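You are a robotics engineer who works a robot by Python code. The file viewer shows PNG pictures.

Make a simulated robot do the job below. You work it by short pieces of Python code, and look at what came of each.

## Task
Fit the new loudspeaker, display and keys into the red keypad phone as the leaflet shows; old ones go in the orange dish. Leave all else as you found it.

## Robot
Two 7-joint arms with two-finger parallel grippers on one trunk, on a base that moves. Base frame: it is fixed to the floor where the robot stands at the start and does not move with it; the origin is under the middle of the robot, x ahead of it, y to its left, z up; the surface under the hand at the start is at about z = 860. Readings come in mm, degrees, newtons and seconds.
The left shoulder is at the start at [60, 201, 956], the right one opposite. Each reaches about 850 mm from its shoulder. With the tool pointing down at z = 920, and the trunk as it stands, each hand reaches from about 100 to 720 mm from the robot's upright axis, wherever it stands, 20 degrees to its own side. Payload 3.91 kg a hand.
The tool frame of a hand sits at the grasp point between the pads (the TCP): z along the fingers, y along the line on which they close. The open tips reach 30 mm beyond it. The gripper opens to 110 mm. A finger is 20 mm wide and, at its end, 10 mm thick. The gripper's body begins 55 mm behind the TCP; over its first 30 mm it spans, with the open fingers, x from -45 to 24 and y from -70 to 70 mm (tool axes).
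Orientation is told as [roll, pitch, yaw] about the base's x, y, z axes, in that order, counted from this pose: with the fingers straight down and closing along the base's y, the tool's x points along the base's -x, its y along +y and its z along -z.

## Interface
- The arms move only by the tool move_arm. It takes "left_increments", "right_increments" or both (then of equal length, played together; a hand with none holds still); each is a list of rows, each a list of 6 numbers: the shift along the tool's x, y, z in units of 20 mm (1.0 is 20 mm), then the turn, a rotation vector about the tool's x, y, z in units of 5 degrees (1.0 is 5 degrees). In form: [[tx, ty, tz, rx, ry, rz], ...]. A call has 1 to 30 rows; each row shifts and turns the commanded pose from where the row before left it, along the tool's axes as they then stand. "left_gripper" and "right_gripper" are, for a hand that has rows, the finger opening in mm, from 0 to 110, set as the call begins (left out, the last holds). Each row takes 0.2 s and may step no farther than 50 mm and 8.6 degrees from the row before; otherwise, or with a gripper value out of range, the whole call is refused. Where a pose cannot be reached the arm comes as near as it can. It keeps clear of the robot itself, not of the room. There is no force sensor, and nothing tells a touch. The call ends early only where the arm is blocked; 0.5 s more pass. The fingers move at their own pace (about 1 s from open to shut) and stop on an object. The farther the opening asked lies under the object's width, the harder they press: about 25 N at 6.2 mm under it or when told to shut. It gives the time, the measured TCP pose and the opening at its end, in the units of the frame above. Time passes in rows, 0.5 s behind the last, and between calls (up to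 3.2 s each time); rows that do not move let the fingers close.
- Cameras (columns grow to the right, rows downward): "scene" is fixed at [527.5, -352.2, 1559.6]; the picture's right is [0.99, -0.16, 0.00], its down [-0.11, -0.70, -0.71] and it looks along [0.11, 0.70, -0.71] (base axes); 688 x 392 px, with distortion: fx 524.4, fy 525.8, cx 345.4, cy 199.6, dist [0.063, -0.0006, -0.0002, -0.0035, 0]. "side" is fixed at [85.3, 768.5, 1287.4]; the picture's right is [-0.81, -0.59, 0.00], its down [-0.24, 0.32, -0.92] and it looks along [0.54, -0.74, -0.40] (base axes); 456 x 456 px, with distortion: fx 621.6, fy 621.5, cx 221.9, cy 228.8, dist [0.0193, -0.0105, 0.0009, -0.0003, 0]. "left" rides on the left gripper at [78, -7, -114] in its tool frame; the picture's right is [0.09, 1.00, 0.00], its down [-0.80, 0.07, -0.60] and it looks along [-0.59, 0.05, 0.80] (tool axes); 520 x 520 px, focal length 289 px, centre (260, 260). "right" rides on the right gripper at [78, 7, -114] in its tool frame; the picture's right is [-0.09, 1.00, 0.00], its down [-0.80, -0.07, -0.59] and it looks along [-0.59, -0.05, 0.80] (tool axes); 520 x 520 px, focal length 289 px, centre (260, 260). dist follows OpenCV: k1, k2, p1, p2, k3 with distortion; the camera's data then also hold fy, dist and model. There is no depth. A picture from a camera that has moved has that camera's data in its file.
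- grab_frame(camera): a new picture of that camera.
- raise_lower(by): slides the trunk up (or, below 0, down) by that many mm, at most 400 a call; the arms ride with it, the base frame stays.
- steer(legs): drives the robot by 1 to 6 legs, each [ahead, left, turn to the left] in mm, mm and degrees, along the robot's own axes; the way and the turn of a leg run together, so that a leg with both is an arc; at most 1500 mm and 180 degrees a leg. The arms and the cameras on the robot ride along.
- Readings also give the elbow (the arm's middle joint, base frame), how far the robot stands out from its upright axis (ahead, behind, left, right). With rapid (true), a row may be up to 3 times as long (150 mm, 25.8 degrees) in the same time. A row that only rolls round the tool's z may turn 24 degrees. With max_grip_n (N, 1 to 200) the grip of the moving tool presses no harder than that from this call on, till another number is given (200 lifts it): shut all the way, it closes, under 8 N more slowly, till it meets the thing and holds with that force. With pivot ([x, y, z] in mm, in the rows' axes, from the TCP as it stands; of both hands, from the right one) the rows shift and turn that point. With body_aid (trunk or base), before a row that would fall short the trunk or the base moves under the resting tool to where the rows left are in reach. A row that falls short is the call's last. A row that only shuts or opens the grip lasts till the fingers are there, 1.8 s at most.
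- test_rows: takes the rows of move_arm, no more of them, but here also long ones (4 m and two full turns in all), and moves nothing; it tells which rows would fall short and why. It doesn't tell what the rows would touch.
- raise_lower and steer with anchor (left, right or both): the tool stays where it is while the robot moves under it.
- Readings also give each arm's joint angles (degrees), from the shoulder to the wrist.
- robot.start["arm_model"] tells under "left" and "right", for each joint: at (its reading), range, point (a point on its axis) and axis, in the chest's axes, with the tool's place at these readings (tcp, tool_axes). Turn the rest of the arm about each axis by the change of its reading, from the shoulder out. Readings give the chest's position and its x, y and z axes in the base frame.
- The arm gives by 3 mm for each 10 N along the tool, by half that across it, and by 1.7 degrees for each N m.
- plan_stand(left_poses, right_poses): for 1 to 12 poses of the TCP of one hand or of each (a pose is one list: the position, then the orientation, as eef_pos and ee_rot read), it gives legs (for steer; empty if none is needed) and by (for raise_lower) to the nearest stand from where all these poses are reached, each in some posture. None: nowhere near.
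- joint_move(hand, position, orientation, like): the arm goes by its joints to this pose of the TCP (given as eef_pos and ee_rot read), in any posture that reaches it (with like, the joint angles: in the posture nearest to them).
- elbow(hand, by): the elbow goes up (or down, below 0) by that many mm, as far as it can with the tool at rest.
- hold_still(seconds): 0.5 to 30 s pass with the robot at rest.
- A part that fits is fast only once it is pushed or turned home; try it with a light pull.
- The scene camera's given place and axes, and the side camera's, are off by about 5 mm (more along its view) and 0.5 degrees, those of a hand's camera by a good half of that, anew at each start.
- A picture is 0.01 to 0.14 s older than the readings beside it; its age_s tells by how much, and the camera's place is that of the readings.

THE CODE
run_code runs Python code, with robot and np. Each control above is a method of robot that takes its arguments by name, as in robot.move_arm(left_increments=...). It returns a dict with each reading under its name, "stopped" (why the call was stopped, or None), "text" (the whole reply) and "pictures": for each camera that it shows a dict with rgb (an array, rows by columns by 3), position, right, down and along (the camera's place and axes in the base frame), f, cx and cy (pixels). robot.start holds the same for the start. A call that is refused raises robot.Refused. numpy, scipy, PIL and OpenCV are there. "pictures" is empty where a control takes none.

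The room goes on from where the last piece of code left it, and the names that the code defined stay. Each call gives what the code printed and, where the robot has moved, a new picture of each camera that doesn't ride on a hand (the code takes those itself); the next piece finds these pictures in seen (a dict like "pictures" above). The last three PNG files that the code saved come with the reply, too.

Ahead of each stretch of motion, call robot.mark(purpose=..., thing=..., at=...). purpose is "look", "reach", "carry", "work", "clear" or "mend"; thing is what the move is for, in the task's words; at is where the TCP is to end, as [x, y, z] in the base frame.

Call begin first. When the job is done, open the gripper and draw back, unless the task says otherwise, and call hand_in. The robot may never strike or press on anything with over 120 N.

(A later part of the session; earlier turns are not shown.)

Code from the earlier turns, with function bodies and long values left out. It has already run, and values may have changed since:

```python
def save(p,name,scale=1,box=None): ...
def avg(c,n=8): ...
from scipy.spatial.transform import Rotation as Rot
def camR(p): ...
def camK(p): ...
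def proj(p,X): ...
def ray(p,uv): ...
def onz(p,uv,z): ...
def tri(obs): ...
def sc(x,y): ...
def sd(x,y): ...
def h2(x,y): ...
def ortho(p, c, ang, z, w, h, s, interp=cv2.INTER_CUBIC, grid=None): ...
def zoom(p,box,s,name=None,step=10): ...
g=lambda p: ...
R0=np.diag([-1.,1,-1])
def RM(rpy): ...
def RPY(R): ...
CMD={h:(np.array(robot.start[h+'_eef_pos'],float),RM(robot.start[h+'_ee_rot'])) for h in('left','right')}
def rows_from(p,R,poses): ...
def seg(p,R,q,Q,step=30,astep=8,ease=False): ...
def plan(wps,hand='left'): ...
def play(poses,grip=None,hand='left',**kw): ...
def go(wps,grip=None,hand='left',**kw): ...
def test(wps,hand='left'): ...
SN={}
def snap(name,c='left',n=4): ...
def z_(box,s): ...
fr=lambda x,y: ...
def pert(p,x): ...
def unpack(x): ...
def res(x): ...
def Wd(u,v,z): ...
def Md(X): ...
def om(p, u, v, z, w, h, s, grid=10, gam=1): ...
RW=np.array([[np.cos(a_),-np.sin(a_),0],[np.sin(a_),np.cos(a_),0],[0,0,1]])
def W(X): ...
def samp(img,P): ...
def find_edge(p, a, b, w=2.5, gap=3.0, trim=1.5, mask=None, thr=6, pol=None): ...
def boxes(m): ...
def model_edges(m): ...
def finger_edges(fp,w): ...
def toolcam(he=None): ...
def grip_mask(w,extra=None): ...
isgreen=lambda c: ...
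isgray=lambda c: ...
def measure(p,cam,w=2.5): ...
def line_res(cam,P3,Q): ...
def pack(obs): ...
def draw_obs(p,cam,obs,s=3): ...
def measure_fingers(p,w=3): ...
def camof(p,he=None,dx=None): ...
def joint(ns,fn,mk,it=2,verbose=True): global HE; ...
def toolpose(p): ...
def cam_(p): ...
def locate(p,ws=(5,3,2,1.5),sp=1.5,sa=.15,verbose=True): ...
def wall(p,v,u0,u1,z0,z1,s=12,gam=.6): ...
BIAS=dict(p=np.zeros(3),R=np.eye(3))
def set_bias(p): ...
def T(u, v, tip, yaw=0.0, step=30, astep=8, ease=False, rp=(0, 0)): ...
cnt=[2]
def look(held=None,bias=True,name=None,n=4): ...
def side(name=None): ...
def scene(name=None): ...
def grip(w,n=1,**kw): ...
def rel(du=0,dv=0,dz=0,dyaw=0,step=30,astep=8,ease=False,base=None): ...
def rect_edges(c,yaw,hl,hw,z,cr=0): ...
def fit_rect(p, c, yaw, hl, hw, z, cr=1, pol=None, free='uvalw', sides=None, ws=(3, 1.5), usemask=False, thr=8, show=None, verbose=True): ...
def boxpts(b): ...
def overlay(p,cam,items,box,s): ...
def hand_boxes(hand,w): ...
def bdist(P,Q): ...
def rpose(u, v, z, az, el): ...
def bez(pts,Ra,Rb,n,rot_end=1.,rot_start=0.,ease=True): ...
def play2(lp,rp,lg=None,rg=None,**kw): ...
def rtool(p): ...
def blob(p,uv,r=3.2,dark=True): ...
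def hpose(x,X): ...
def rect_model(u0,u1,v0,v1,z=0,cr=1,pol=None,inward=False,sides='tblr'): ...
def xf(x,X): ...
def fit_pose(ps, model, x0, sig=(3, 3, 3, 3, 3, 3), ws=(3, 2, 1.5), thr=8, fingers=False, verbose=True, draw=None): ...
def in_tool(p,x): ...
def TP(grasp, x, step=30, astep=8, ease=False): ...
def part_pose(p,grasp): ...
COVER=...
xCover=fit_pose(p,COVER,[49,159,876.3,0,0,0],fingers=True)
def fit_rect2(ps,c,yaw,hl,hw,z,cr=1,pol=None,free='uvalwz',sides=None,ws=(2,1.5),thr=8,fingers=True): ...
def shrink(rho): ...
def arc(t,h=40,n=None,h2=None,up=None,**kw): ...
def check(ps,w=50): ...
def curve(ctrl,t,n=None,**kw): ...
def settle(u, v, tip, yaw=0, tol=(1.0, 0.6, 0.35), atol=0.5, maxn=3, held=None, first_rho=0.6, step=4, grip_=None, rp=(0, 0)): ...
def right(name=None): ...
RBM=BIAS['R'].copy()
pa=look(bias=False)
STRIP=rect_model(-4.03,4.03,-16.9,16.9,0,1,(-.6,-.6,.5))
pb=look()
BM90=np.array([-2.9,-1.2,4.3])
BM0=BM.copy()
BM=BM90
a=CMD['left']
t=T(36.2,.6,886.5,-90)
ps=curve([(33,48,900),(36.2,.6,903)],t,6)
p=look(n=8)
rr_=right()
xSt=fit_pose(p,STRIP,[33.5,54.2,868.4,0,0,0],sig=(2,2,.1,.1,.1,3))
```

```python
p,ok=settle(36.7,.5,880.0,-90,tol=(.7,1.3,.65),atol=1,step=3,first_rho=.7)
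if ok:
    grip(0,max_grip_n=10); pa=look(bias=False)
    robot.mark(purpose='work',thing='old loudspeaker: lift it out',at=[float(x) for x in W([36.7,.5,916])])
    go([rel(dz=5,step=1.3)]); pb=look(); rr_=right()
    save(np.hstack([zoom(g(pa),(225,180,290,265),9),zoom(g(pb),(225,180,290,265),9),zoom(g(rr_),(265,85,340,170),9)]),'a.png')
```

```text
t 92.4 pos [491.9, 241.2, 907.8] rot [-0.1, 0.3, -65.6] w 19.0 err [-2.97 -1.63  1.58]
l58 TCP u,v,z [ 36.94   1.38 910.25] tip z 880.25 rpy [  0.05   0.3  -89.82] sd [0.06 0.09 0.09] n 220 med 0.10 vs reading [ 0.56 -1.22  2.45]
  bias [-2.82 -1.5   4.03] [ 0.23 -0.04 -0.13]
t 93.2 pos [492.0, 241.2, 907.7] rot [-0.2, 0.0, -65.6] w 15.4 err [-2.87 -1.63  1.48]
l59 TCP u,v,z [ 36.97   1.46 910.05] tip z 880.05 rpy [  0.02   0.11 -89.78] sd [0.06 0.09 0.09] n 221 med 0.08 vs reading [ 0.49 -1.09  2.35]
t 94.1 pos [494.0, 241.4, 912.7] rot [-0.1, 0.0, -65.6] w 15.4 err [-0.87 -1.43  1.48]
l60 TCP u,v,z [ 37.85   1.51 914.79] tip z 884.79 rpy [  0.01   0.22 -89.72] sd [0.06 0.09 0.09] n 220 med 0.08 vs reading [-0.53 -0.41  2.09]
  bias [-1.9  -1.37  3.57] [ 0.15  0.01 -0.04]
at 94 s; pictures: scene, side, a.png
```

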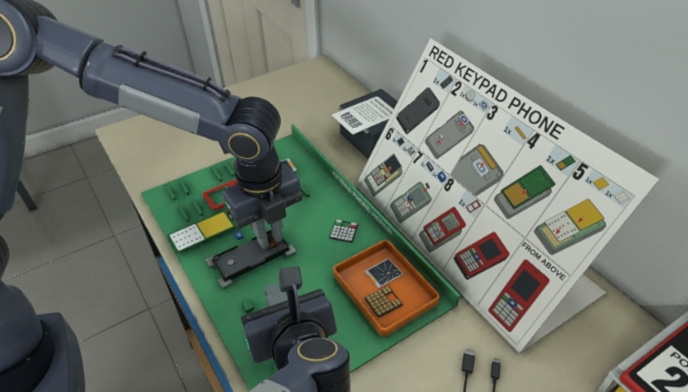

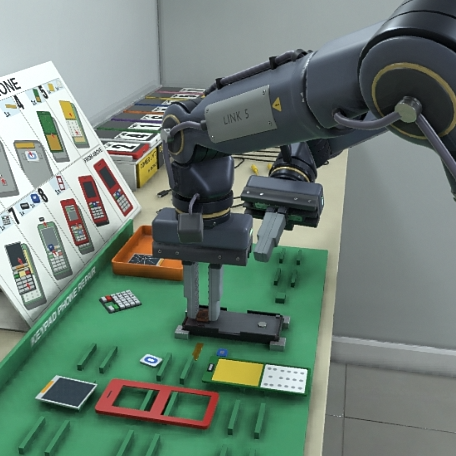

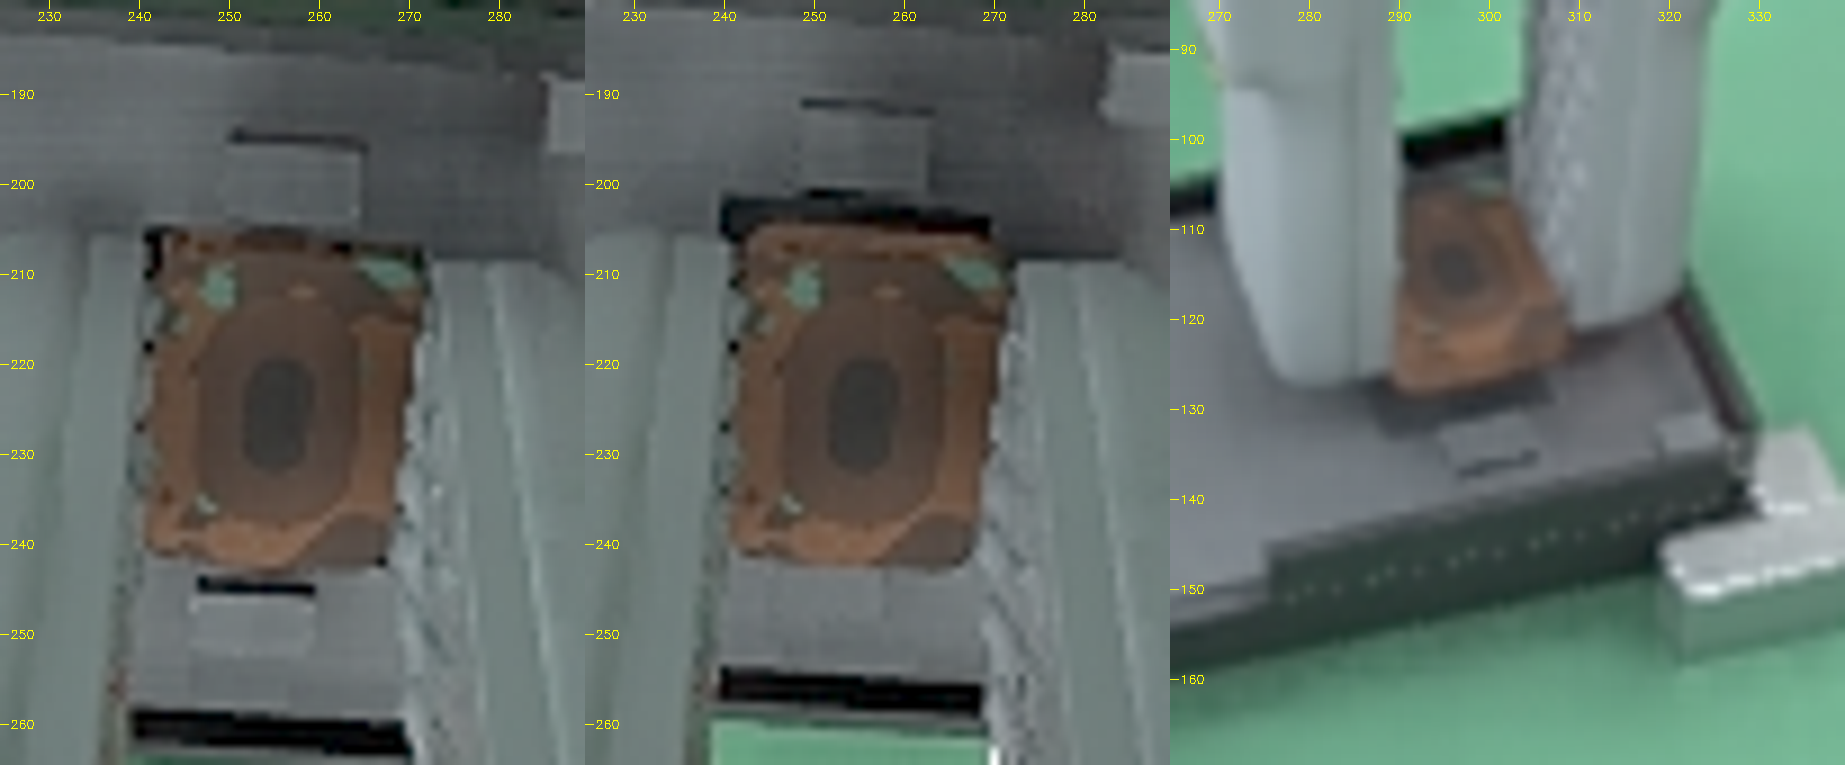

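```python
BM=BM0.copy(); BM[2]=3.7; shrink(0); BIAS['R']=RBM.copy()
t=T(118,-143,873,-20); ps=curve([(38,1,925),(100,-50,915),(118,-143,930),(118,-143,912)],t,15,rot_end=.9)
rw=np.array(rows_from(*CMD['left'],ps)); print(np.linalg.norm(rw[:,3:],axis=1).max()*5)
print(np.array([Md(q+BIAS['p'])-[0,0,30] for q,R in ps]).round().T)
if check(ps,20):
    robot.mark(purpose='carry',thing='old loudspeaker: into the orange dish',at=[float(x) for x in W([118,-143,903])])
    play(ps); p=snap('dish3'); rr_=right('r_empty')
    save(g(p),'a.png',2.5,(0,0,520,330)); zoom(g(rr_),(265,85,340,150),14,'b.png')
```

```text
6.853428157352443
[[  38.   41.   47.   56.   68.   80.   92.  102.  109.  114.  116.  118.  118.  118.  118.]
 [   1.   -1.   -8.  -19.  -35.  -55.  -76.  -97. -115. -128. -137. -141. -143. -143. -143.]
 [ 891.  898.  905.  910.  915.  917.  919.  918.  915.  911.  904.  896.  887.  879.  873.]]
gap to right hand 41; every row is in reach
t 97.6 pos [626.6, 140.4, 901.0] rot [0.1, -0.1, 4.0] w 15.4 err [-0.45 -2.51  1.7 ]
at 98 s; pictures: scene, side, a.png, b.png
```

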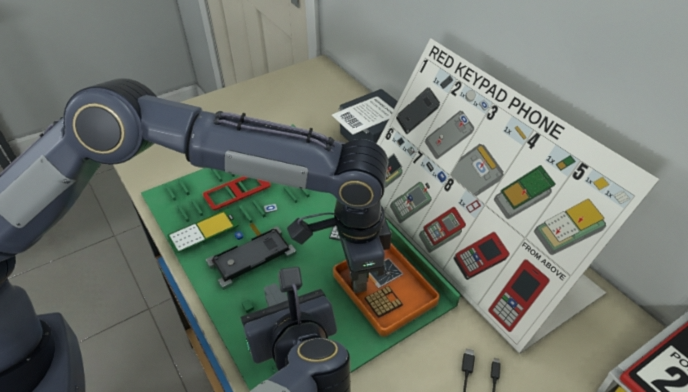

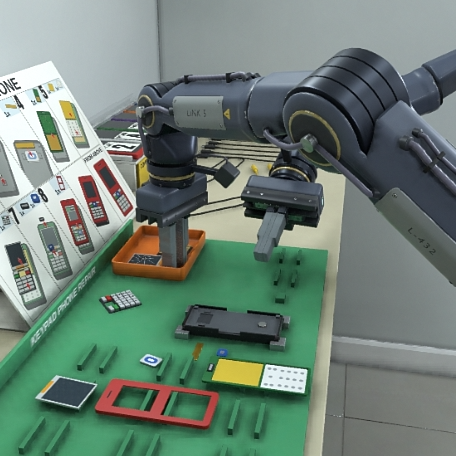

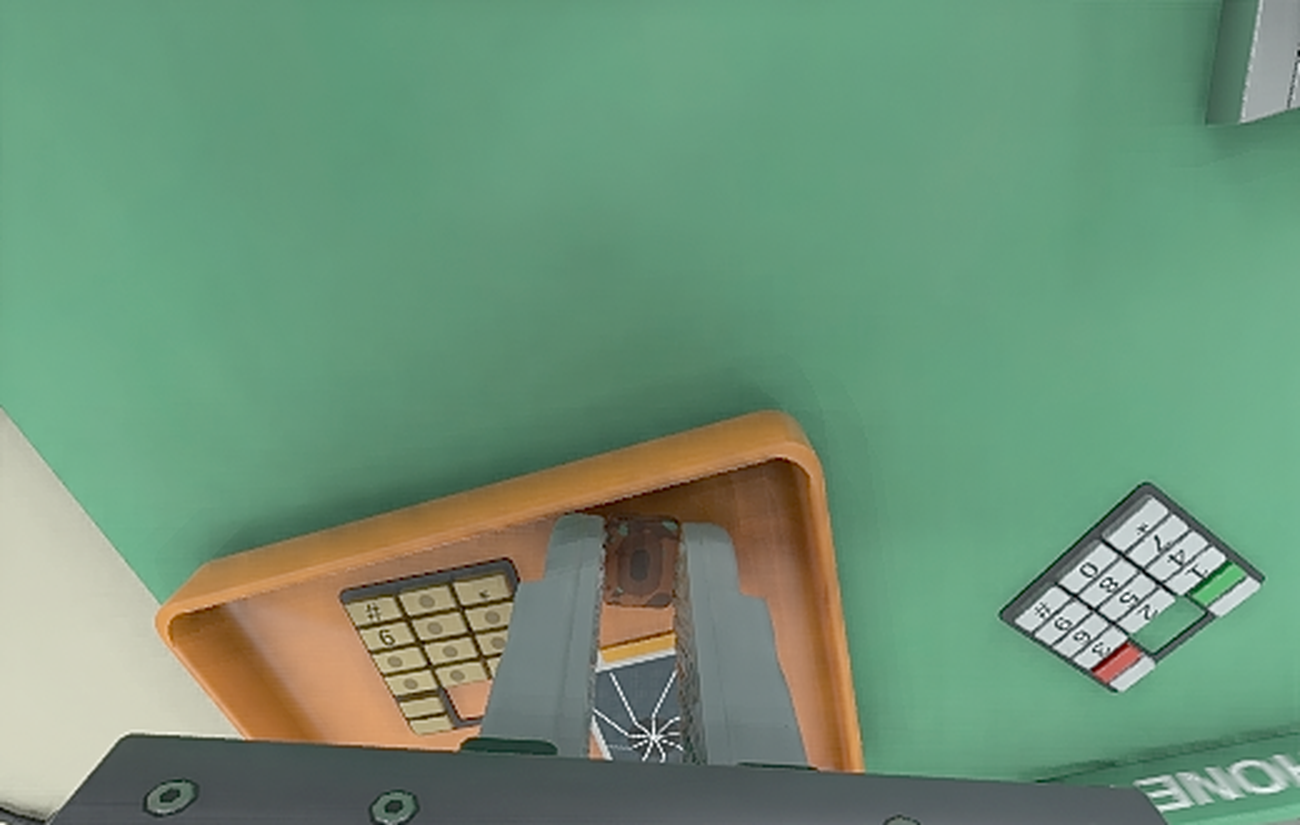

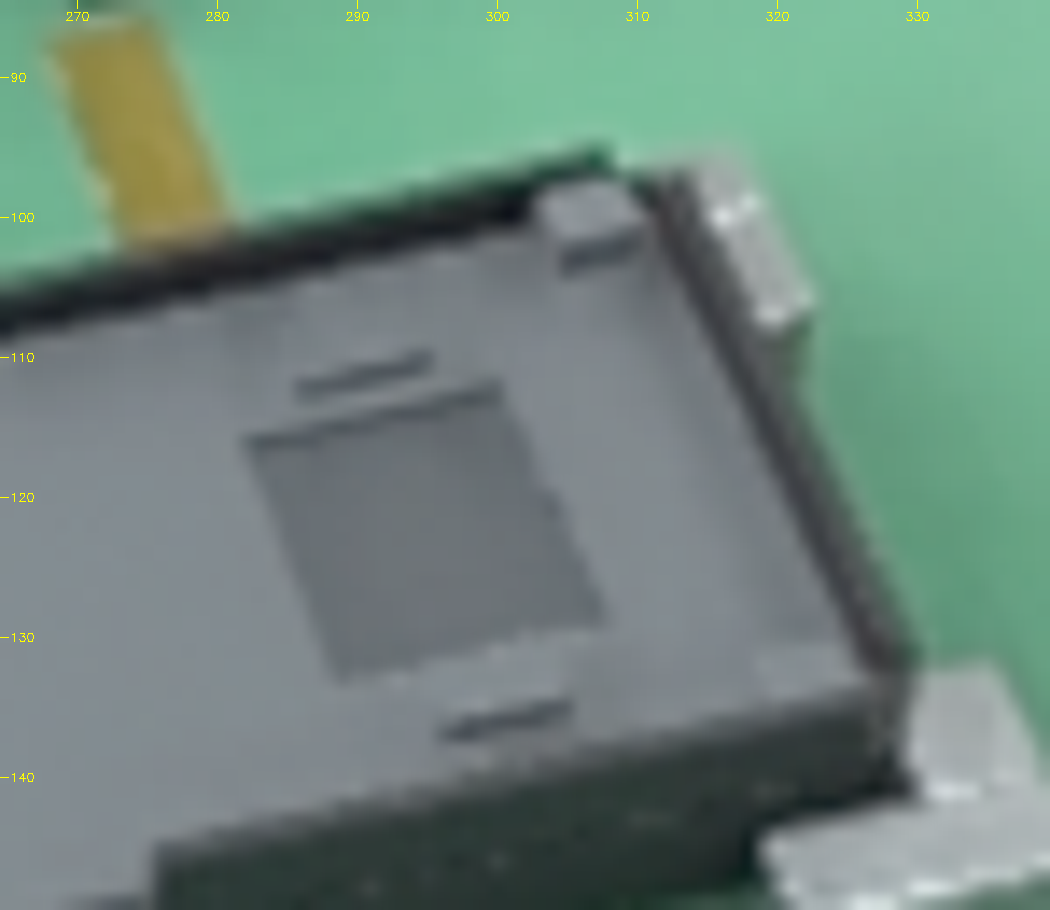

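```python
robot.mark(purpose='clear',thing='old loudspeaker',at=[float(x) for x in W([118,-143,925])])
a=CMD['left']; play([a,a,(a[0]+[0,0,8],a[1]),(a[0]+[0,0,25],a[1])],grip=23)
t=T(80,84.8,879,-17); ps=curve([(118,-135,922),(85,70,915),(80,84.8,900)],t,12)
if check(ps,22):
    robot.mark(purpose='reach',thing='new loudspeaker',at=[float(x) for x in W([80,84.8,899])])
    play(ps); p=look(n=8)
    SPK=rect_model(-11.02,11.02,-8.03,8.03,0,2.5,(-.7,-.1,-.6))
    xs=fit_pose([p,SN['l50'],SN['r2']],SPK,[79.45,84.96,870.4,0,0,-17],sig=(2,2,1,.1,.1,3))
    save(g(p),'a.png',2.5,(0,0,520,330))
```

```text
t 99.2 pos [624.5, 140.1, 927.8] rot [0.1, 0.0, 4.3] w 23.4 err [-2.55 -2.81  3.5 ]
gap to right hand 47; every row is in reach
t 102.1 pos [496.5, 333.8, 907.6] rot [-0.2, -0.2, 7.1] w 23.4 err [-3.35 -1.87  2.3 ]
l61 TCP u,v,z [ 79.38  84.63 909.96] tip z 879.96 rpy [ -0.14  -0.29 -17.15] sd [0.04 0.09 0.06] n 383 med 0.09 vs reading [ 1.2  -0.73  2.36]
  bias [-2.62 -1.07  4.66] [-0.19 -0.16 -0.37]
pose [ 79.47  84.97 870.38   0.02   0.   -17.09] sd [0.05 0.03 0.11 0.1  0.1  0.28] [(63, 0.03), (32, 0.19)]
at 102 s; pictures: scene, side, a.png
```

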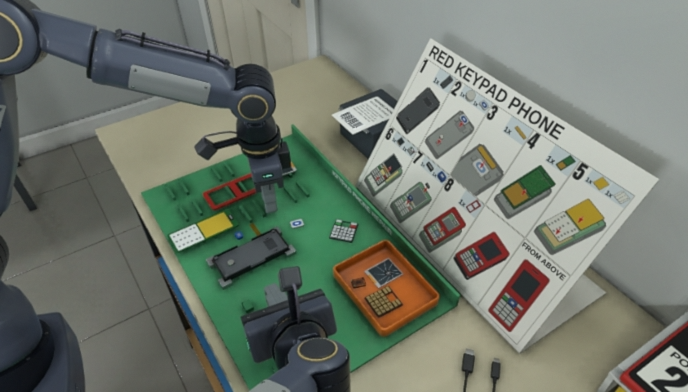

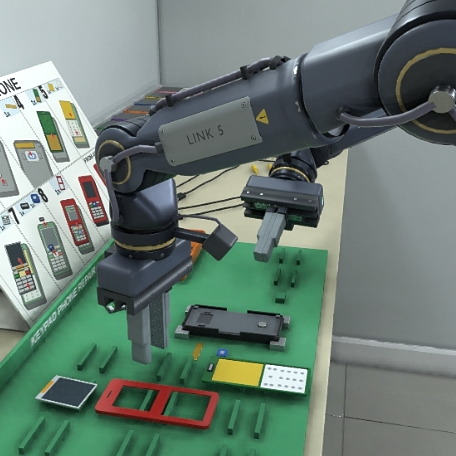

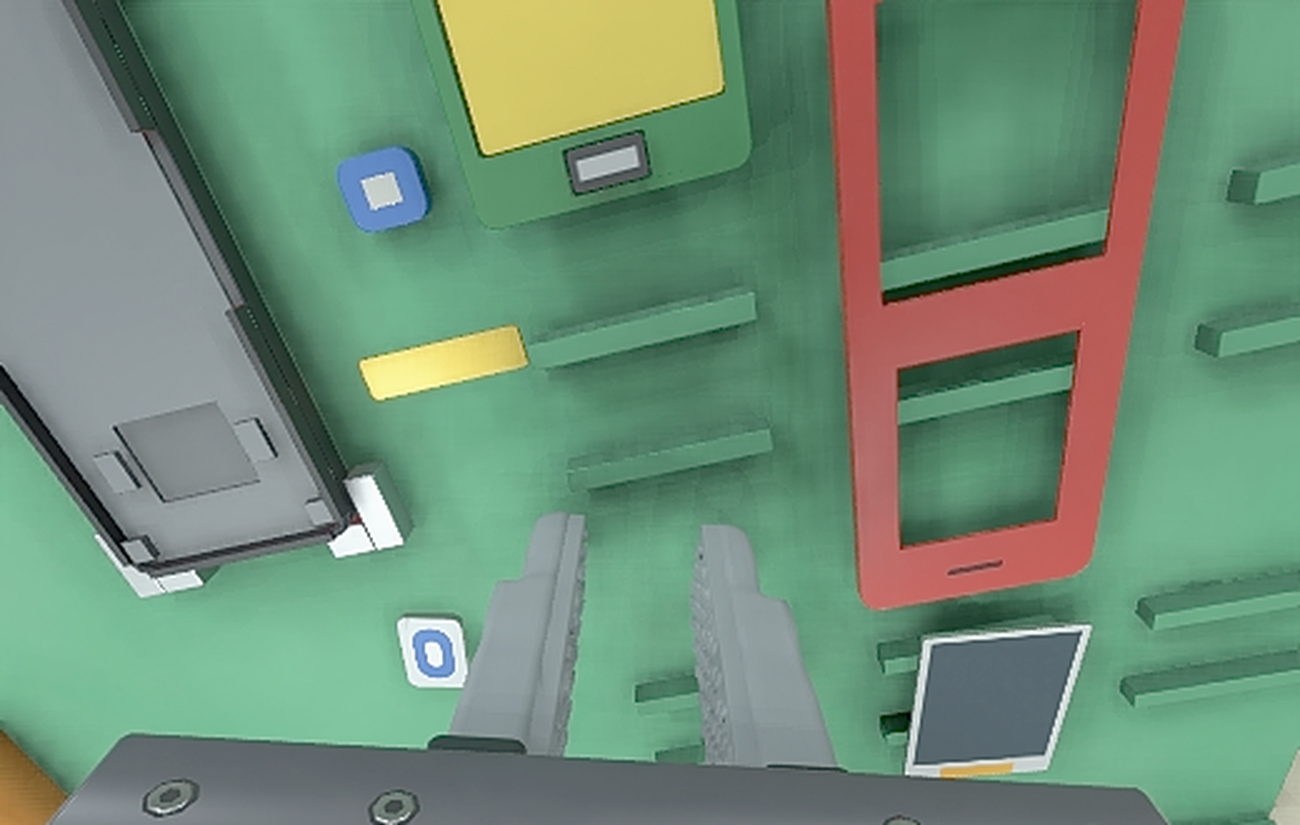

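```python
rr_=right(); s=scene(); d=side()
X=Md(onz(camof(p),(433/2.5-.5,652/2.5-.5),870.4)); print(X)
save(np.hstack([om(cam_(q),X[0],X[1],870.4,44,44,12,5,.8) for q in(p,rr_,s)]),'a.png')
save(g(rr_),'b.png',3,(0,0,520,330))
xs=fit_pose([p,rr_],SPK,[X[0],X[1],870.4,0,0,0],sig=(2,2,1,.1,.1,10),ws=(5,3,2,1.5))
print('cover',xCover); fit_pose(p,COVER,xCover); print('strip',xSt); fit_pose(p,STRIP,xSt,sig=(2,2,.1,.1,.1,3));
fit_rect2([p,rr_],(142.65,164.4),-6.2,21.07,17.85,877.5,1,(.6,.6,.6),'uvaz');
```

```text
[ 99.8   24.72 870.4 ]
pose [100.34  24.92 870.8    0.01  -0.01 -14.3 ] sd [0.11 0.07 0.11 0.1  0.1  0.78] [(35, 0.1), (24, 0.1)]
cover [ 48.46 158.82 876.3   -0.05  -0.17  -0.16]
pose [ 48.15 158.47 876.84   0.33   0.14   0.03] sd [0.09 0.07 0.21 0.23 0.11 0.05] [(466, 0.2)]
strip [ 33.17  53.89 868.38   0.     0.    -0.39]
pose [ 33.19  53.87 868.36   0.02   0.    -0.25] sd [0.03 0.1  0.1  0.1  0.1  0.18] [(70, 0.09)]
rect {'u': 141.61, 'v': 164.25, 'a': -6.14, 'l': 21.07, 'w': 17.85, 'z': 878.38} [(102, 0.18), (29, 0.09)]
at 102 s; pictures: a.png, b.png
```

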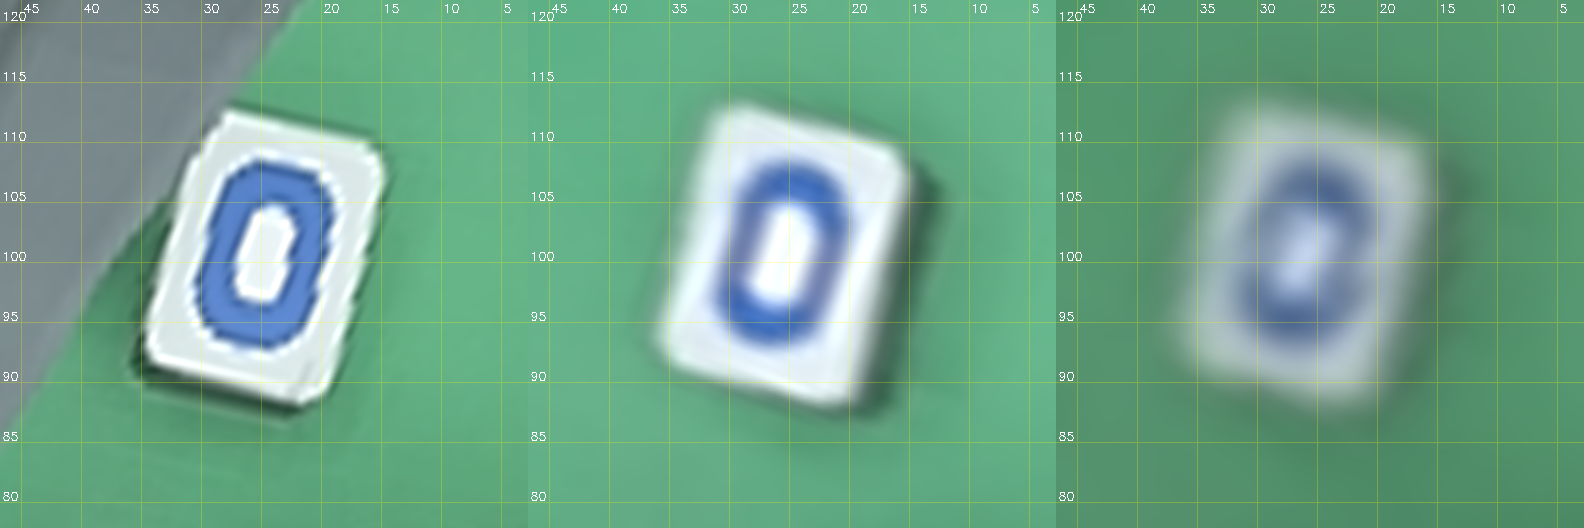

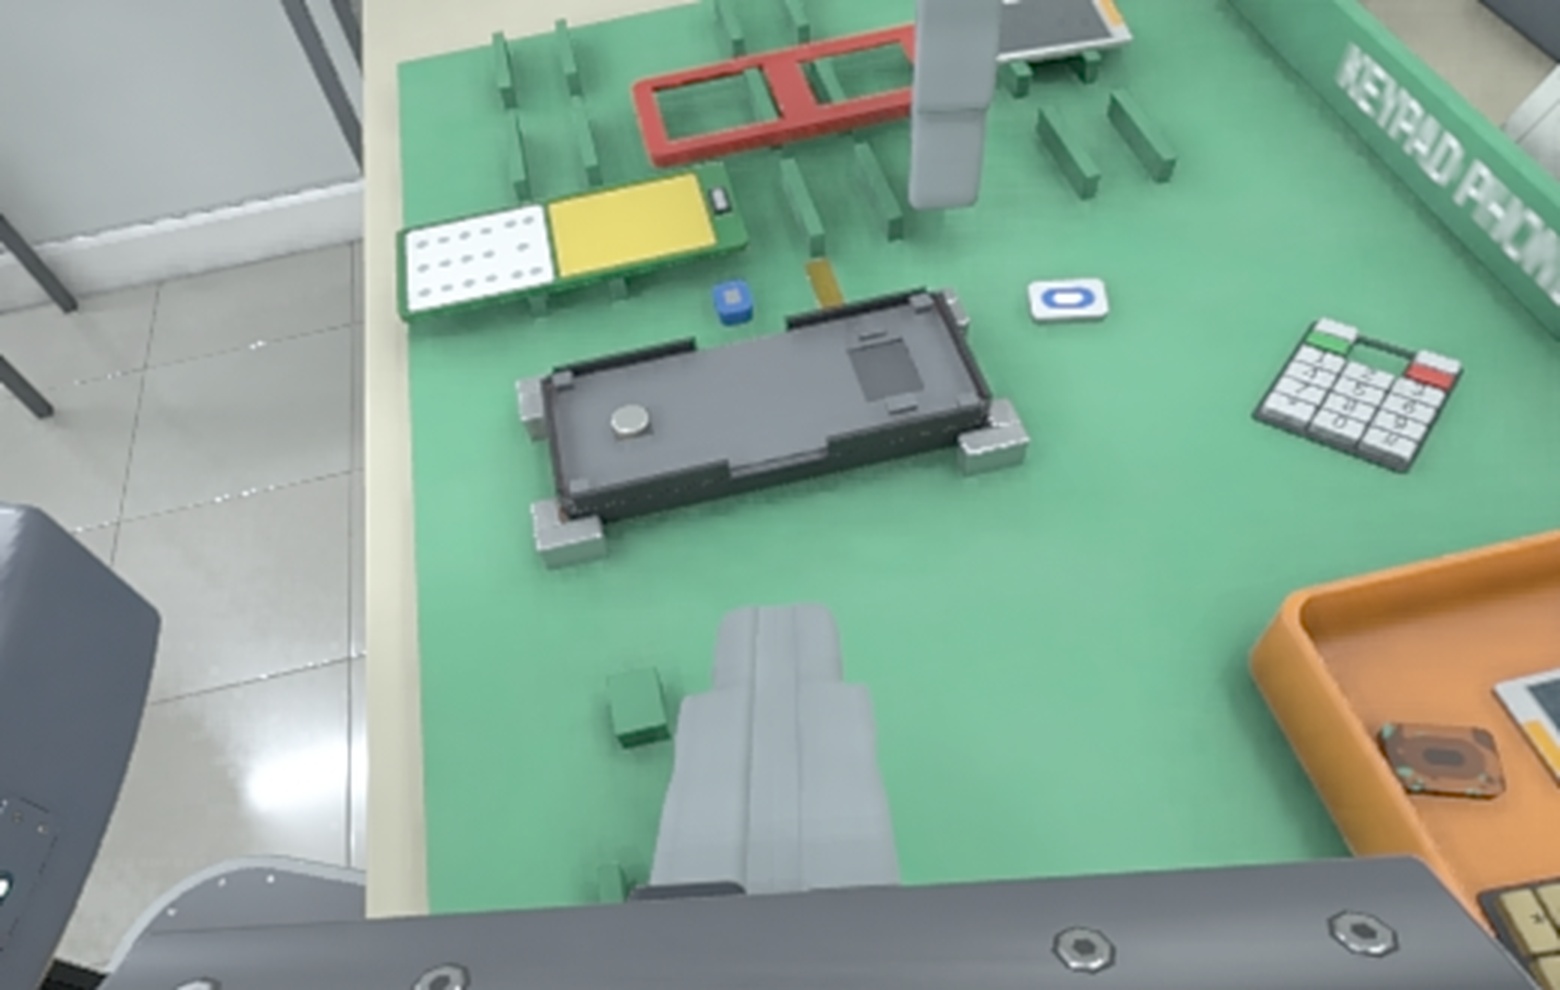

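```python
robot.mark(purpose='reach',thing='new loudspeaker',at=[float(x) for x in W([100.5,25,899])])
shrink(.4); t=T(100.5,25,876,-16); ps=curve([(85,72,886),(100.5,25,888)],t,5)
play(ps); p=look(n=8)
xs=fit_pose([p,rr_],SPK,[100.4,25,870.6,0,0,-16],sig=(2,2,1,.1,.1,5),draw='a.png')
```

```text
t 103.4 pos [540.6, 288.2, 902.8] rot [0.3, 0.0, 8.2] w 23.4 err [-2.46 -1.3   0.88]
l62 TCP u,v,z [ 99.83  25.51 904.16] tip z 874.16 rpy [  0.32  -0.02 -16.09] sd [0.05 0.08 0.09] n 303 med 0.14 vs reading [-0.14 -0.26  1.36]
  bias [-2.92 -0.46  2.25] [ 0.11 -0.26 -0.47]
pose [100.3   24.85 870.82   0.01   0.   -14.66] sd [0.1  0.06 0.13 0.1  0.1  0.6 ] [(41, 0.19), (24, 0.1)]
at 103 s; pictures: scene, side, a.png
```

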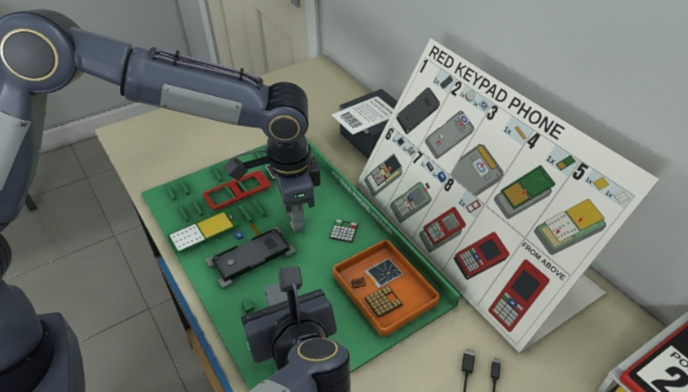

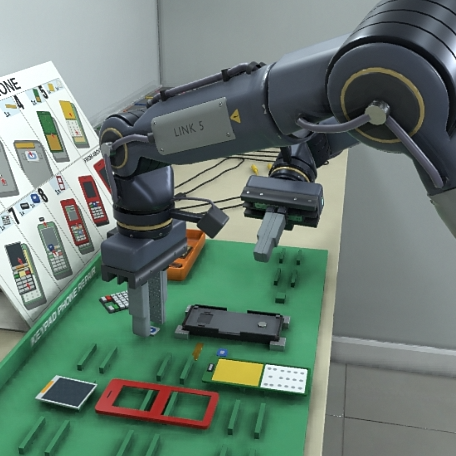

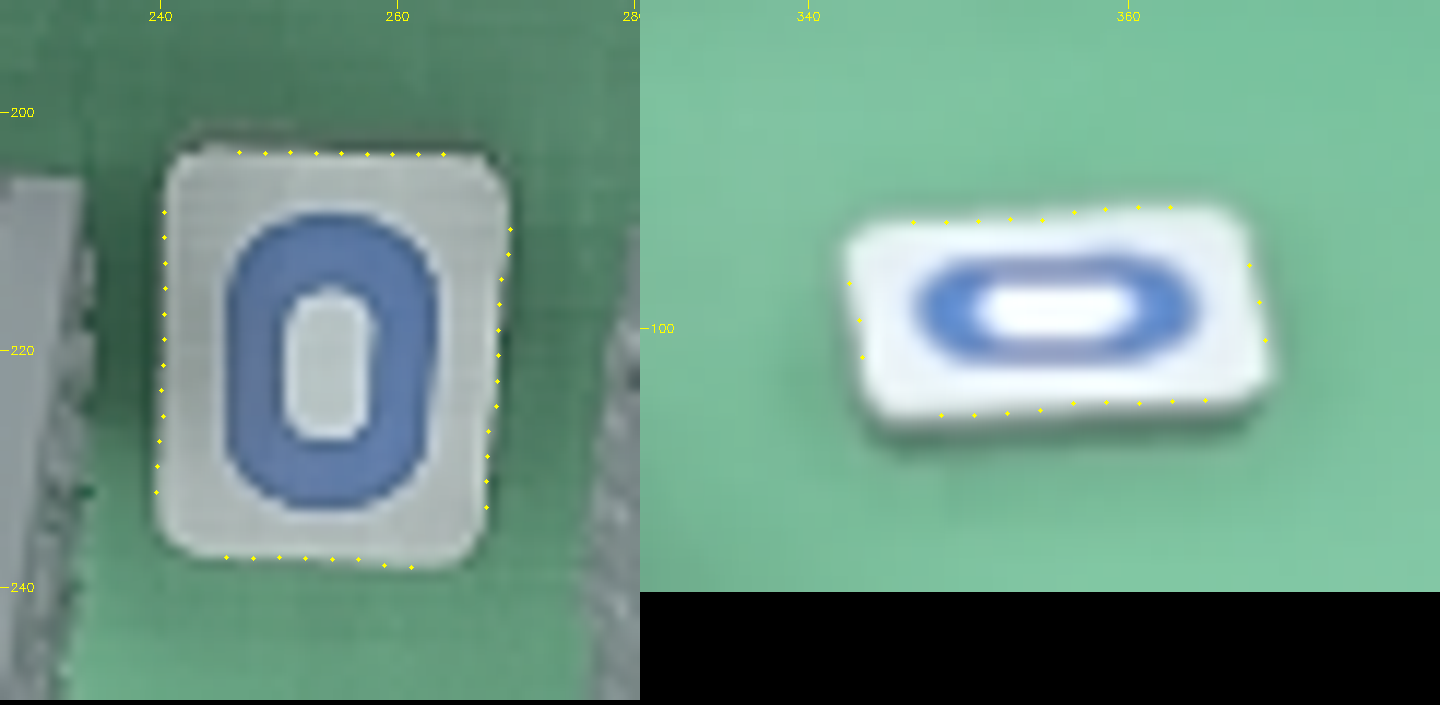

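```python
p,ok=settle(100.4,24.9,869.0,-15,tol=(1.5,1.5,.45),atol=1.5,step=3,first_rho=.6)
if ok:
    grip(0,max_grip_n=10); pa=look(bias=False)
    x=fit_pose(pa,SPK,[*pa['m'][0][:2],870.6,0,0,-15],sig=(2,2,.1,.2,.2,2),draw='a.png'); gS=in_tool(pa,x); print(gS[0])
    R_=SN['r_empty']
    print('pocket'); fit_rect2([R_,SN['l61']],(36.6,.6),0,8.3,11.3,879.4,.7,(.6,.6,.6),'uvalwz',ws=(1.5,1.2),thr=3)
    save(np.hstack([om(cam_(q),37,0,879.4,44,36,12,5,.7) for q in(SN['l61'],R_,SN['l62'])]),'b.png')
```

```text
t 104.1 pos [540.6, 287.3, 897.8] rot [-0.2, 0.4, 9.2] w 23.4 err [-2.82 -1.89  1.63]
l63 TCP u,v,z [100.63  23.21 899.46] tip z 869.46 rpy [ -0.1    0.36 -15.05] sd [0.05 0.07 0.09] n 304 med 0.17 vs reading [ 1.02 -1.75  1.66]
  bias [-2.32 -2.32  3.28] [ 0.1   0.11 -0.51]
t 104.7 pos [541.3, 286.8, 900.1] rot [0.1, -0.3, 9.7] w 23.4 err [-1.27 -3.63  4.45]
l64 TCP u,v,z [ 99.68  24.69 899.94] tip z 869.94 rpy [  0.09  -0.32 -14.55] sd [0.05 0.08 0.09] n 288 med 0.16 vs reading [-0.36  0.47 -0.16]
  bias [-3.   -2.32  4.29] [ 0.11 -0.22 -0.06]
t 105.1 pos [538.9, 288.1, 895.6] rot [0.1, -0.2, 9.2] w 23.4 err [-4.19 -2.56  0.8 ]
l65 TCP u,v,z [100.2   25.06 897.78] tip z 867.78 rpy [  0.16  -0.21 -15.01] sd [0.05 0.06 0.08] n 293 med 0.15 vs reading [ 1.82 -1.31  2.18]
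  bias [-3.05 -1.95  2.98] [ 0.21 -0.46 -0.07]
at 105 s; pictures: scene, side
```

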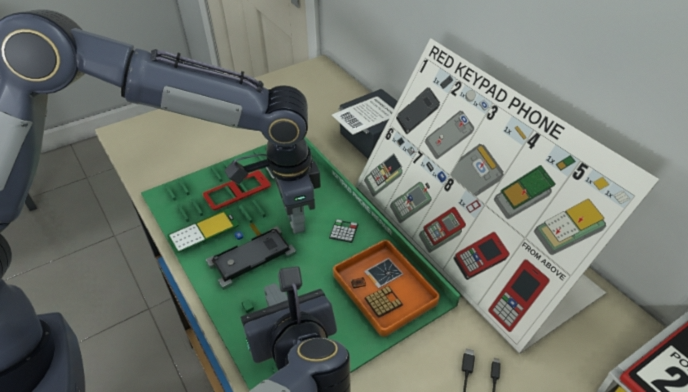

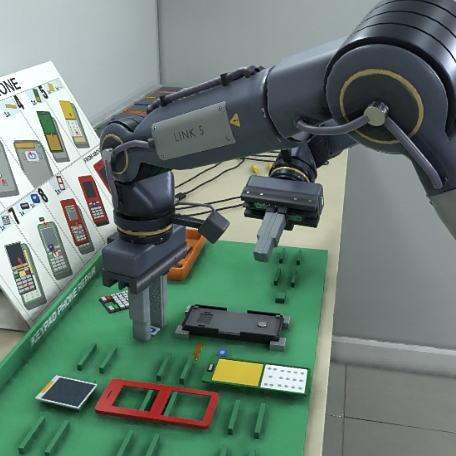

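```python
p,ok=settle(100.4,24.9,869.15,-15,tol=(2,2,.6),atol=1.5,step=3,first_rho=.5,maxn=2)
if ok:
    grip(0,max_grip_n=10); pa=look(bias=False)
    x=fit_pose(pa,SPK,[*pa['m'][0][:2],870.6,0,0,-15],sig=(2,2,.1,.2,.2,2),draw='a.png'); gS=in_tool(pa,x); print(gS[0])
    R_=SN['r_empty']
    print('pocket'); fit_rect2([R_,SN['l61']],(36.6,.6),0,8.3,11.3,879.4,.7,(.6,.6,.6),'uvalwz',ws=(1.5,1.2),thr=3)
    save(np.hstack([om(cam_(q),37,0,879.4,44,36,12,5,.7) for q in(SN['l61'],R_,SN['l62'])]),'b.png')
```

```text
t 105.6 pos [541.7, 288.7, 896.7] rot [-0.3, 0.5, 9.2] w 23.4 err [-1.38 -1.2   0.89]
l66 TCP u,v,z [101.22  24.29 898.53] tip z 868.53 rpy [ -0.17   0.47 -15.05] sd [0.05 0.07 0.08] n 302 med 0.18 vs reading [ 0.04 -1.49  1.83]
  bias [-1.7  -2.03  2.72] [ 0.17  0.03 -0.12]
t 106.2 pos [540.7, 289.0, 897.8] rot [0.0, -0.1, 9.2] w 23.4 err [-1.49 -0.98  1.52]
l67 TCP u,v,z [ 99.25  24.62 899.39] tip z 869.39 rpy [  0.05  -0.15 -15.02] sd [0.05 0.07 0.08] n 283 med 0.15 vs reading [-1.14 -1.84  1.59]
  bias [-2.9  -2.14  3.11] [ 0.18 -0.13 -0.14]
t 107.1 pos [540.9, 289.2, 898.3] rot [0.0, 0.0, 9.2] w 15.7 err [-1.29 -0.78  2.02]
l68 TCP u,v,z [ 99.5   24.64 899.79] tip z 869.79 rpy [  0.03  -0.04 -15.02] sd [0.05 0.08 0.09] n 295 med 0.15 vs reading [-1.15 -1.93  1.49]
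pose [100.66  24.26 870.59  -0.     0.01 -14.88] sd [0.09 0.09 0.1  0.2  0.19 0.75] [(37, 0.2)]
[-1.2  -0.08 29.2 ]
pocket
rect {'u': 36.46, 'v': 0.94, 'a': -0.07, 'l': 8.5, 'w': 11.54, 'z': 879.96} [(44, 0.27), (95, 0.08)]
at 107 s; pictures: scene, side, a.png, b.png
```

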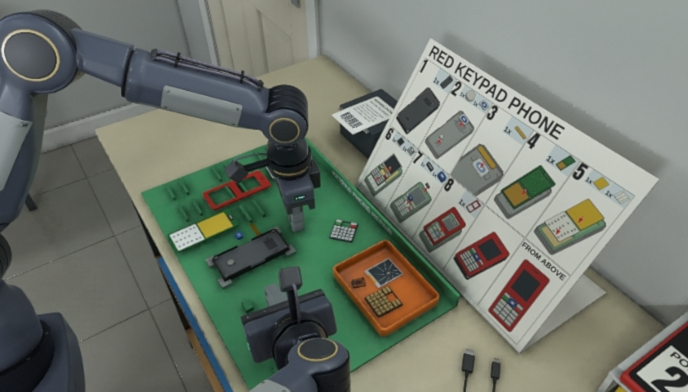

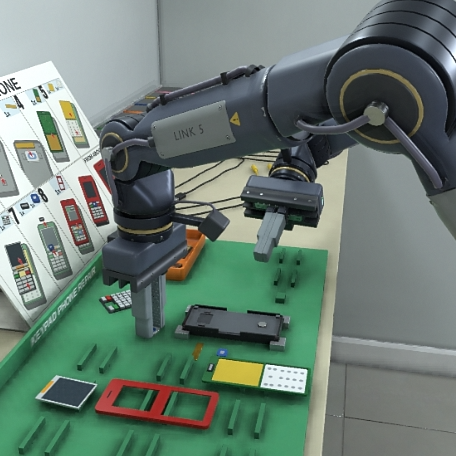

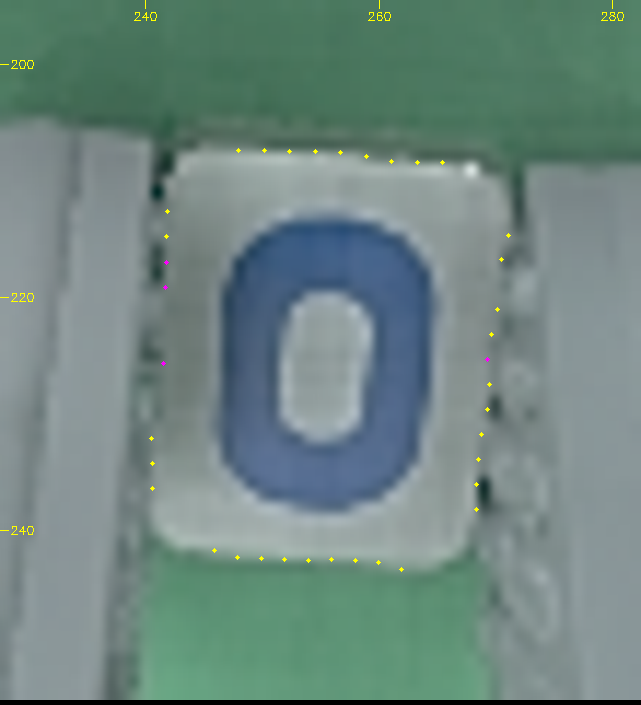

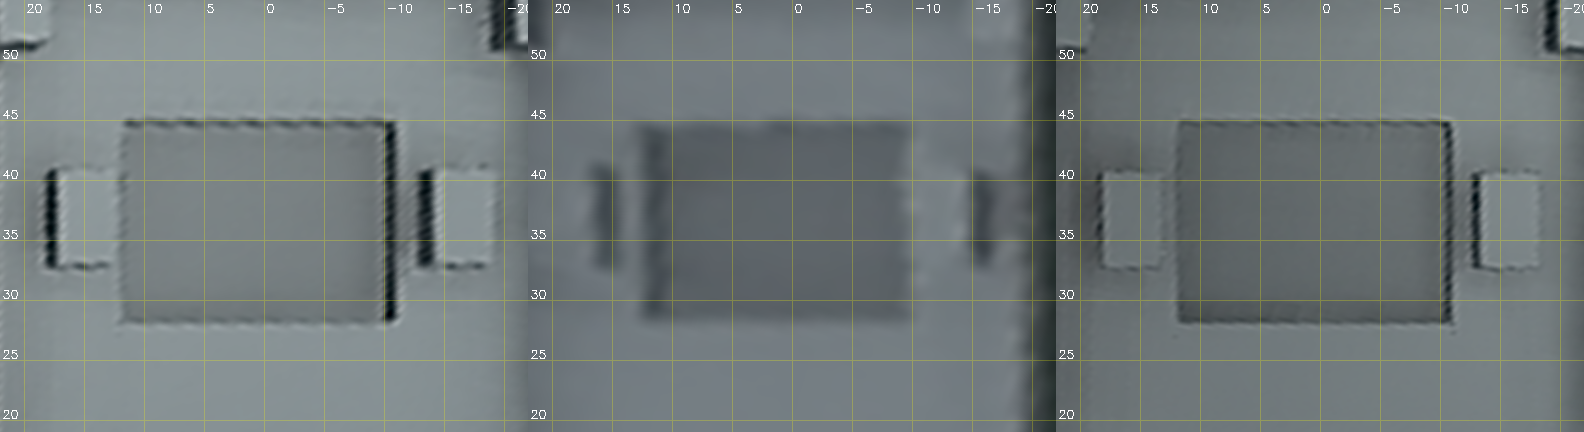

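```python
rows=[]
for i in range(3,cnt[0]+1):
    q=SN.get('l%d'%i)
    if q is None or 'cmd' not in q: continue
    tq,tR=toolpose(q) if i in(3,23,24,26) else q['tool']
    dz=0 if (i>=26 or i in(3,23,24)) else .87
    b=RW.T@(tq-q['cmd'][0])+[0,0,dz]; br=Rot.from_matrix(RW.T@tR@q['cmd'][1].T@RW).as_rotvec(degrees=True)
    rows.append((i,Md(q['cmd'][0]),Rot.from_matrix(RW.T@q['cmd'][1]@R0.T).as_euler('xyz',degrees=True),b,br))
for k,(i,c,e,b,br) in enumerate(rows):
    if k and i>=26: print(i,'dcmd',c-rows[k-1][1],e-rows[k-1][2],'bias',b,br)
```

```text
26 dcmd [48.6  0.  25. ] [-0.  0.  0.] bias [-2.29 -1.12  2.72] [ 0.06  0.1  -0.23]
27 dcmd [-11.53  -0.51 -17.86] [ 0.01  0.15 -0.13] bias [-2.33 -0.58  4.22] [ 0.06  0.02 -0.12]
28 dcmd [ 0.04 -0.69 -1.85] [ 0.    0.07 -0.11] bias [-1.97 -0.73  4.25] [ 0.06 -0.02 -0.02]
29 dcmd [0. 0. 0.] [0. 0. 0.] bias [-2.19 -0.23  4.01] [ 0.08  0.2  -0.47]
30 dcmd [0. 0. 6.] [0. 0. 0.] bias [-2.1  -0.66  3.66] [ 0.09  0.22 -0.5 ]
31 dcmd [52.47  0.47  1.67] [-0.03 -0.19  0.38] bias [-3.76 -1.18  2.7 ] [ 0.01 -0.1  -0.18]
32 dcmd [ 1.26  0.17 -8.08] [ 0.08  0.32 -0.42] bias [-2.5  -1.22  3.79] [ 0.17  0.19 -0.1 ]
33 dcmd [-0.64  0.11 -0.75] [-0.16 -0.3  -0.08] bias [-2.95 -1.36  3.95] [ 0.06  0.17 -0.02]
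34 dcmd [0. 0. 0.] [0. 0. 0.] bias [-3.08 -0.74  4.12] [-0.22 -0.05 -0.38]
35 dcmd [0. 0. 6.] [0. 0. 0.] bias [-2.58 -1.34  3.23] [-0.19 -0.03 -0.38]
36 dcmd [-37.12  -0.28   1.83] [0.14 0.11 0.22] bias [-2.33  0.48  1.45] [ 0.18 -0.11 -0.03]
37 dcmd [ 0.2  -1.23 -5.03] [-0.15  0.19 -0.19] bias [-2.08  0.38  3.18] [-0.06  0.12 -0.13]
38 dcmd [-0.13 -0.26 -0.98] [ 0.24 -0.24  0.1 ] bias [-2.64 -0.05  3.52] [ 0.07  0.13 -0.2 ]
39 dcmd [0. 0. 0.] [0. 0. 0.] bias [-2.64 -0.06  3.69] [-0.11 -0.04 -0.17]
40 dcmd [0. 0. 5.] [0. 0. 0.] bias [-2.12 -0.29  4.11] [-0.07  0.1  -0.16]
41 dcmd [ 16.66  57.36 -19.63] [0.01 0.03 0.04] bias [-2.45 -1.39  4.  ] [-0.12  0.07 -0.19]
42 dcmd [ 0.29  0.47 -3.08] [0.05 0.03 0.03] bias [-1.77 -1.33  4.56] [-0.16  0.09 -0.22]
43 dcmd [ -1.72 -56.24  23.59] [-0.  0.  0.] bias [-1.96 -1.55  4.22] [-0.14  0.12 -0.24]
44 dcmd [  0.08   0.29 -11.67] [ 0.02 -0.05 -0.05] bias [-2.42 -0.51  3.51] [-0.1  -0.08 -0.14]
45 dcmd [0. 0. 0.] [0. 0. 0.] bias [-2.33 -0.29  3.83] [-0.17 -0.03 -0.15]
46 dcmd [0.  0.  3.5] [0. 0. 0.] bias [-2.16  0.68  3.86] [-0.07  0.09 -0.12]
47 dcmd [-45.75  93.73  -3.4 ] [-0.07 -0.22 -0.  ] bias [-2.35 -1.56  4.14] [-0.09  0.22 -0.14]
48 dcmd [ 0.19  0.84 -8.14] [ 0.08 -0.13  0.03] bias [-1.89 -0.83  4.91] [ 0.15  0.02 -0.17]
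49 dcmd [ 0.   0.  16.8] [0. 0. 0.] bias [-3.27 -0.77  2.4 ] [ 0.2   0.06 -0.14]
50 dcmd [ 81.88 -94.97   3.04] [ -0.07   0.44 -89.95] bias [-3.03 -1.87  4.56] [ 0.2   0.06 -0.08]
51 dcmd [ 0.02  0.99 -8.58] [-0.02 -0.17 -0.14] bias [-3.85 -0.18  4.57] [ 0.01 -0.27 -0.25]
52 dcmd [ 0.97 -1.06 -4.66] [-0.33  0.19  0.17] bias [-4.05 -0.83  5.16] [ 0.15 -0.11 -0.45]
53 dcmd [ 0.   0.  -0.5] [0. 0. 0.] bias [-2.73 -1.51  5.66] [ 0.26 -0.06 -0.42]
54 dcmd [0. 0. 5.] [0. 0. 0.] bias [-1.91 -1.62  4.19] [ 0.16 -0.1  -0.41]
55 dcmd [ -4.38  53.5  -14.13] [ 0.16 -0.16  0.16] bias [-2.97 -0.77  4.17] [ 0.04 -0.07 -0.09]
56 dcmd [ 0.35 -0.47 -4.13] [ 0.03  0.12 -0.32] bias [-2.68 -0.75  5.13] [-0.23 -0.14 -0.27]
57 dcmd [  3.16 -52.12  19.62] [0. 0. 0.] bias [-3.13 -2.88  3.56] [-0.08  0.01 -0.32]
58 dcmd [ 0.65  1.15 -6.  ] [0.09 0.12 0.23] bias [-2.82 -1.5   4.03] [ 0.23 -0.04 -0.13]
59 dcmd [0. 0. 0.] [0. 0. 0.] bias [-2.79 -1.42  3.83] [ 0.04 -0.   -0.1 ]
60 dcmd [0. 0. 5.] [0. 0. 0.] bias [-1.9  -1.37  3.57] [ 0.15  0.01 -0.04]
61 dcmd [42.24 82.82 -5.92] [-0.02 -0.16 72.9 ] bias [-2.62 -1.07  4.66] [-0.19 -0.16 -0.37]
62 dcmd [ 20.75 -59.73  -3.38] [0.15 0.29 1.15] bias [-2.92 -0.46  2.25] [ 0.11 -0.26 -0.47]
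63 dcmd [ 0.2  -0.44 -5.74] [-0.32  0.02  1.09] bias [-2.32 -2.32  3.28] [ 0.1   0.11 -0.51]
64 dcmd [-0.28  1.48 -0.52] [ 0.1  -0.36  0.05] bias [-3.   -2.32  4.29] [ 0.11 -0.22 -0.06]
65 dcmd [ 0.57 -0.   -0.85] [-0.09  0.32 -0.45] bias [-3.05 -1.95  2.98] [ 0.21 -0.46 -0.07]
66 dcmd [-0.32 -0.69  1.01] [-0.16  0.21  0.01] bias [-1.7  -2.03  2.72] [ 0.17  0.03 -0.12]
67 dcmd [-0.78  0.44  0.47] [ 0.17 -0.47  0.05] bias [-2.9  -2.14  3.11] [ 0.18 -0.13 -0.14]
68 dcmd [0. 0. 0.] [0. 0. 0.] bias [-2.65 -2.12  3.51] [ 0.19 -0.01 -0.14]
at 107 s; pictures: none, as the robot has not moved
```

```python
RV=np.array([0.05,-0.02,-.22])
def shrink(rho,rr=None):
    BIAS['p']=RW@(BM+rho*(RW.T@BIAS['p']-BM)); rr=rho*.6 if rr is None else rr
    b=Rot.from_matrix(RW.T@BIAS['R']@RW).as_rotvec(degrees=True); BIAS['R']=RW@Rot.from_rotvec(RV+rr*(b-RV),degrees=True).as_matrix()@RW.T
BM=np.array([-2.8,-1.3,4.0]); shrink(0)
robot.mark(purpose='carry',thing='new loudspeaker: into its pocket',at=[float(x) for x in W([36.5,2,911])])
t=TP(gS,[36.5,.8,886.5,0,0,-90]); ps=curve([(99.5,24.6,905),(70,15,908),(36.5,2,908)],t,13,rot_start=.05)
rw=np.array(rows_from(*CMD['left'],ps)); print(np.linalg.norm(rw[:,3:],axis=1).max()*5); print(np.array([Md(q+BIAS['p'])-[0,0,30] for q,R in ps]).round().T)
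play(ps); p=look(n=8); rr_=right()
x=fit_pose(p,SPK,part_pose(p,gS),sig=(2,2,.1,.3,.3,1),draw='a.png'); gS=in_tool(p,x); print(gS[0])
zoom(g(rr_),(265,85,340,150),12,'b.png')
```

```text
8.0394595904732
[[ 99.  98.  95.  90.  82.  74.  64.  55.  47.  42.  38.  37.  37.]
 [ 25.  25.  23.  22.  19.  16.  12.   9.   6.   4.   3.   2.   2.]
 [875. 882. 889. 895. 900. 903. 904. 903. 901. 897. 893. 889. 886.]]
t 110.1 pos [490.2, 242.8, 913.2] rot [0.2, -0.3, -65.9] w 15.6 err [-4.13 -0.28  1.5 ]
l69 TCP u,v,z [ 35.93   3.6  915.03] tip z 885.03 rpy [  0.18  -0.08 -90.07] sd [0.06 0.1  0.09] n 226 med 0.09 vs reading [ 0.45 -1.15  1.83]
  bias [-3.44  0.28  3.33] [ 0.02 -0.17 -0.15]
pose [ 36.14   2.28 885.82   0.14  -0.01 -90.22] sd [0.08 0.09 0.1  0.3  0.27 0.59] [(36, 0.17)]
[-1.27  0.12 29.21]
at 110 s; pictures: scene, side, a.png, b.png
```

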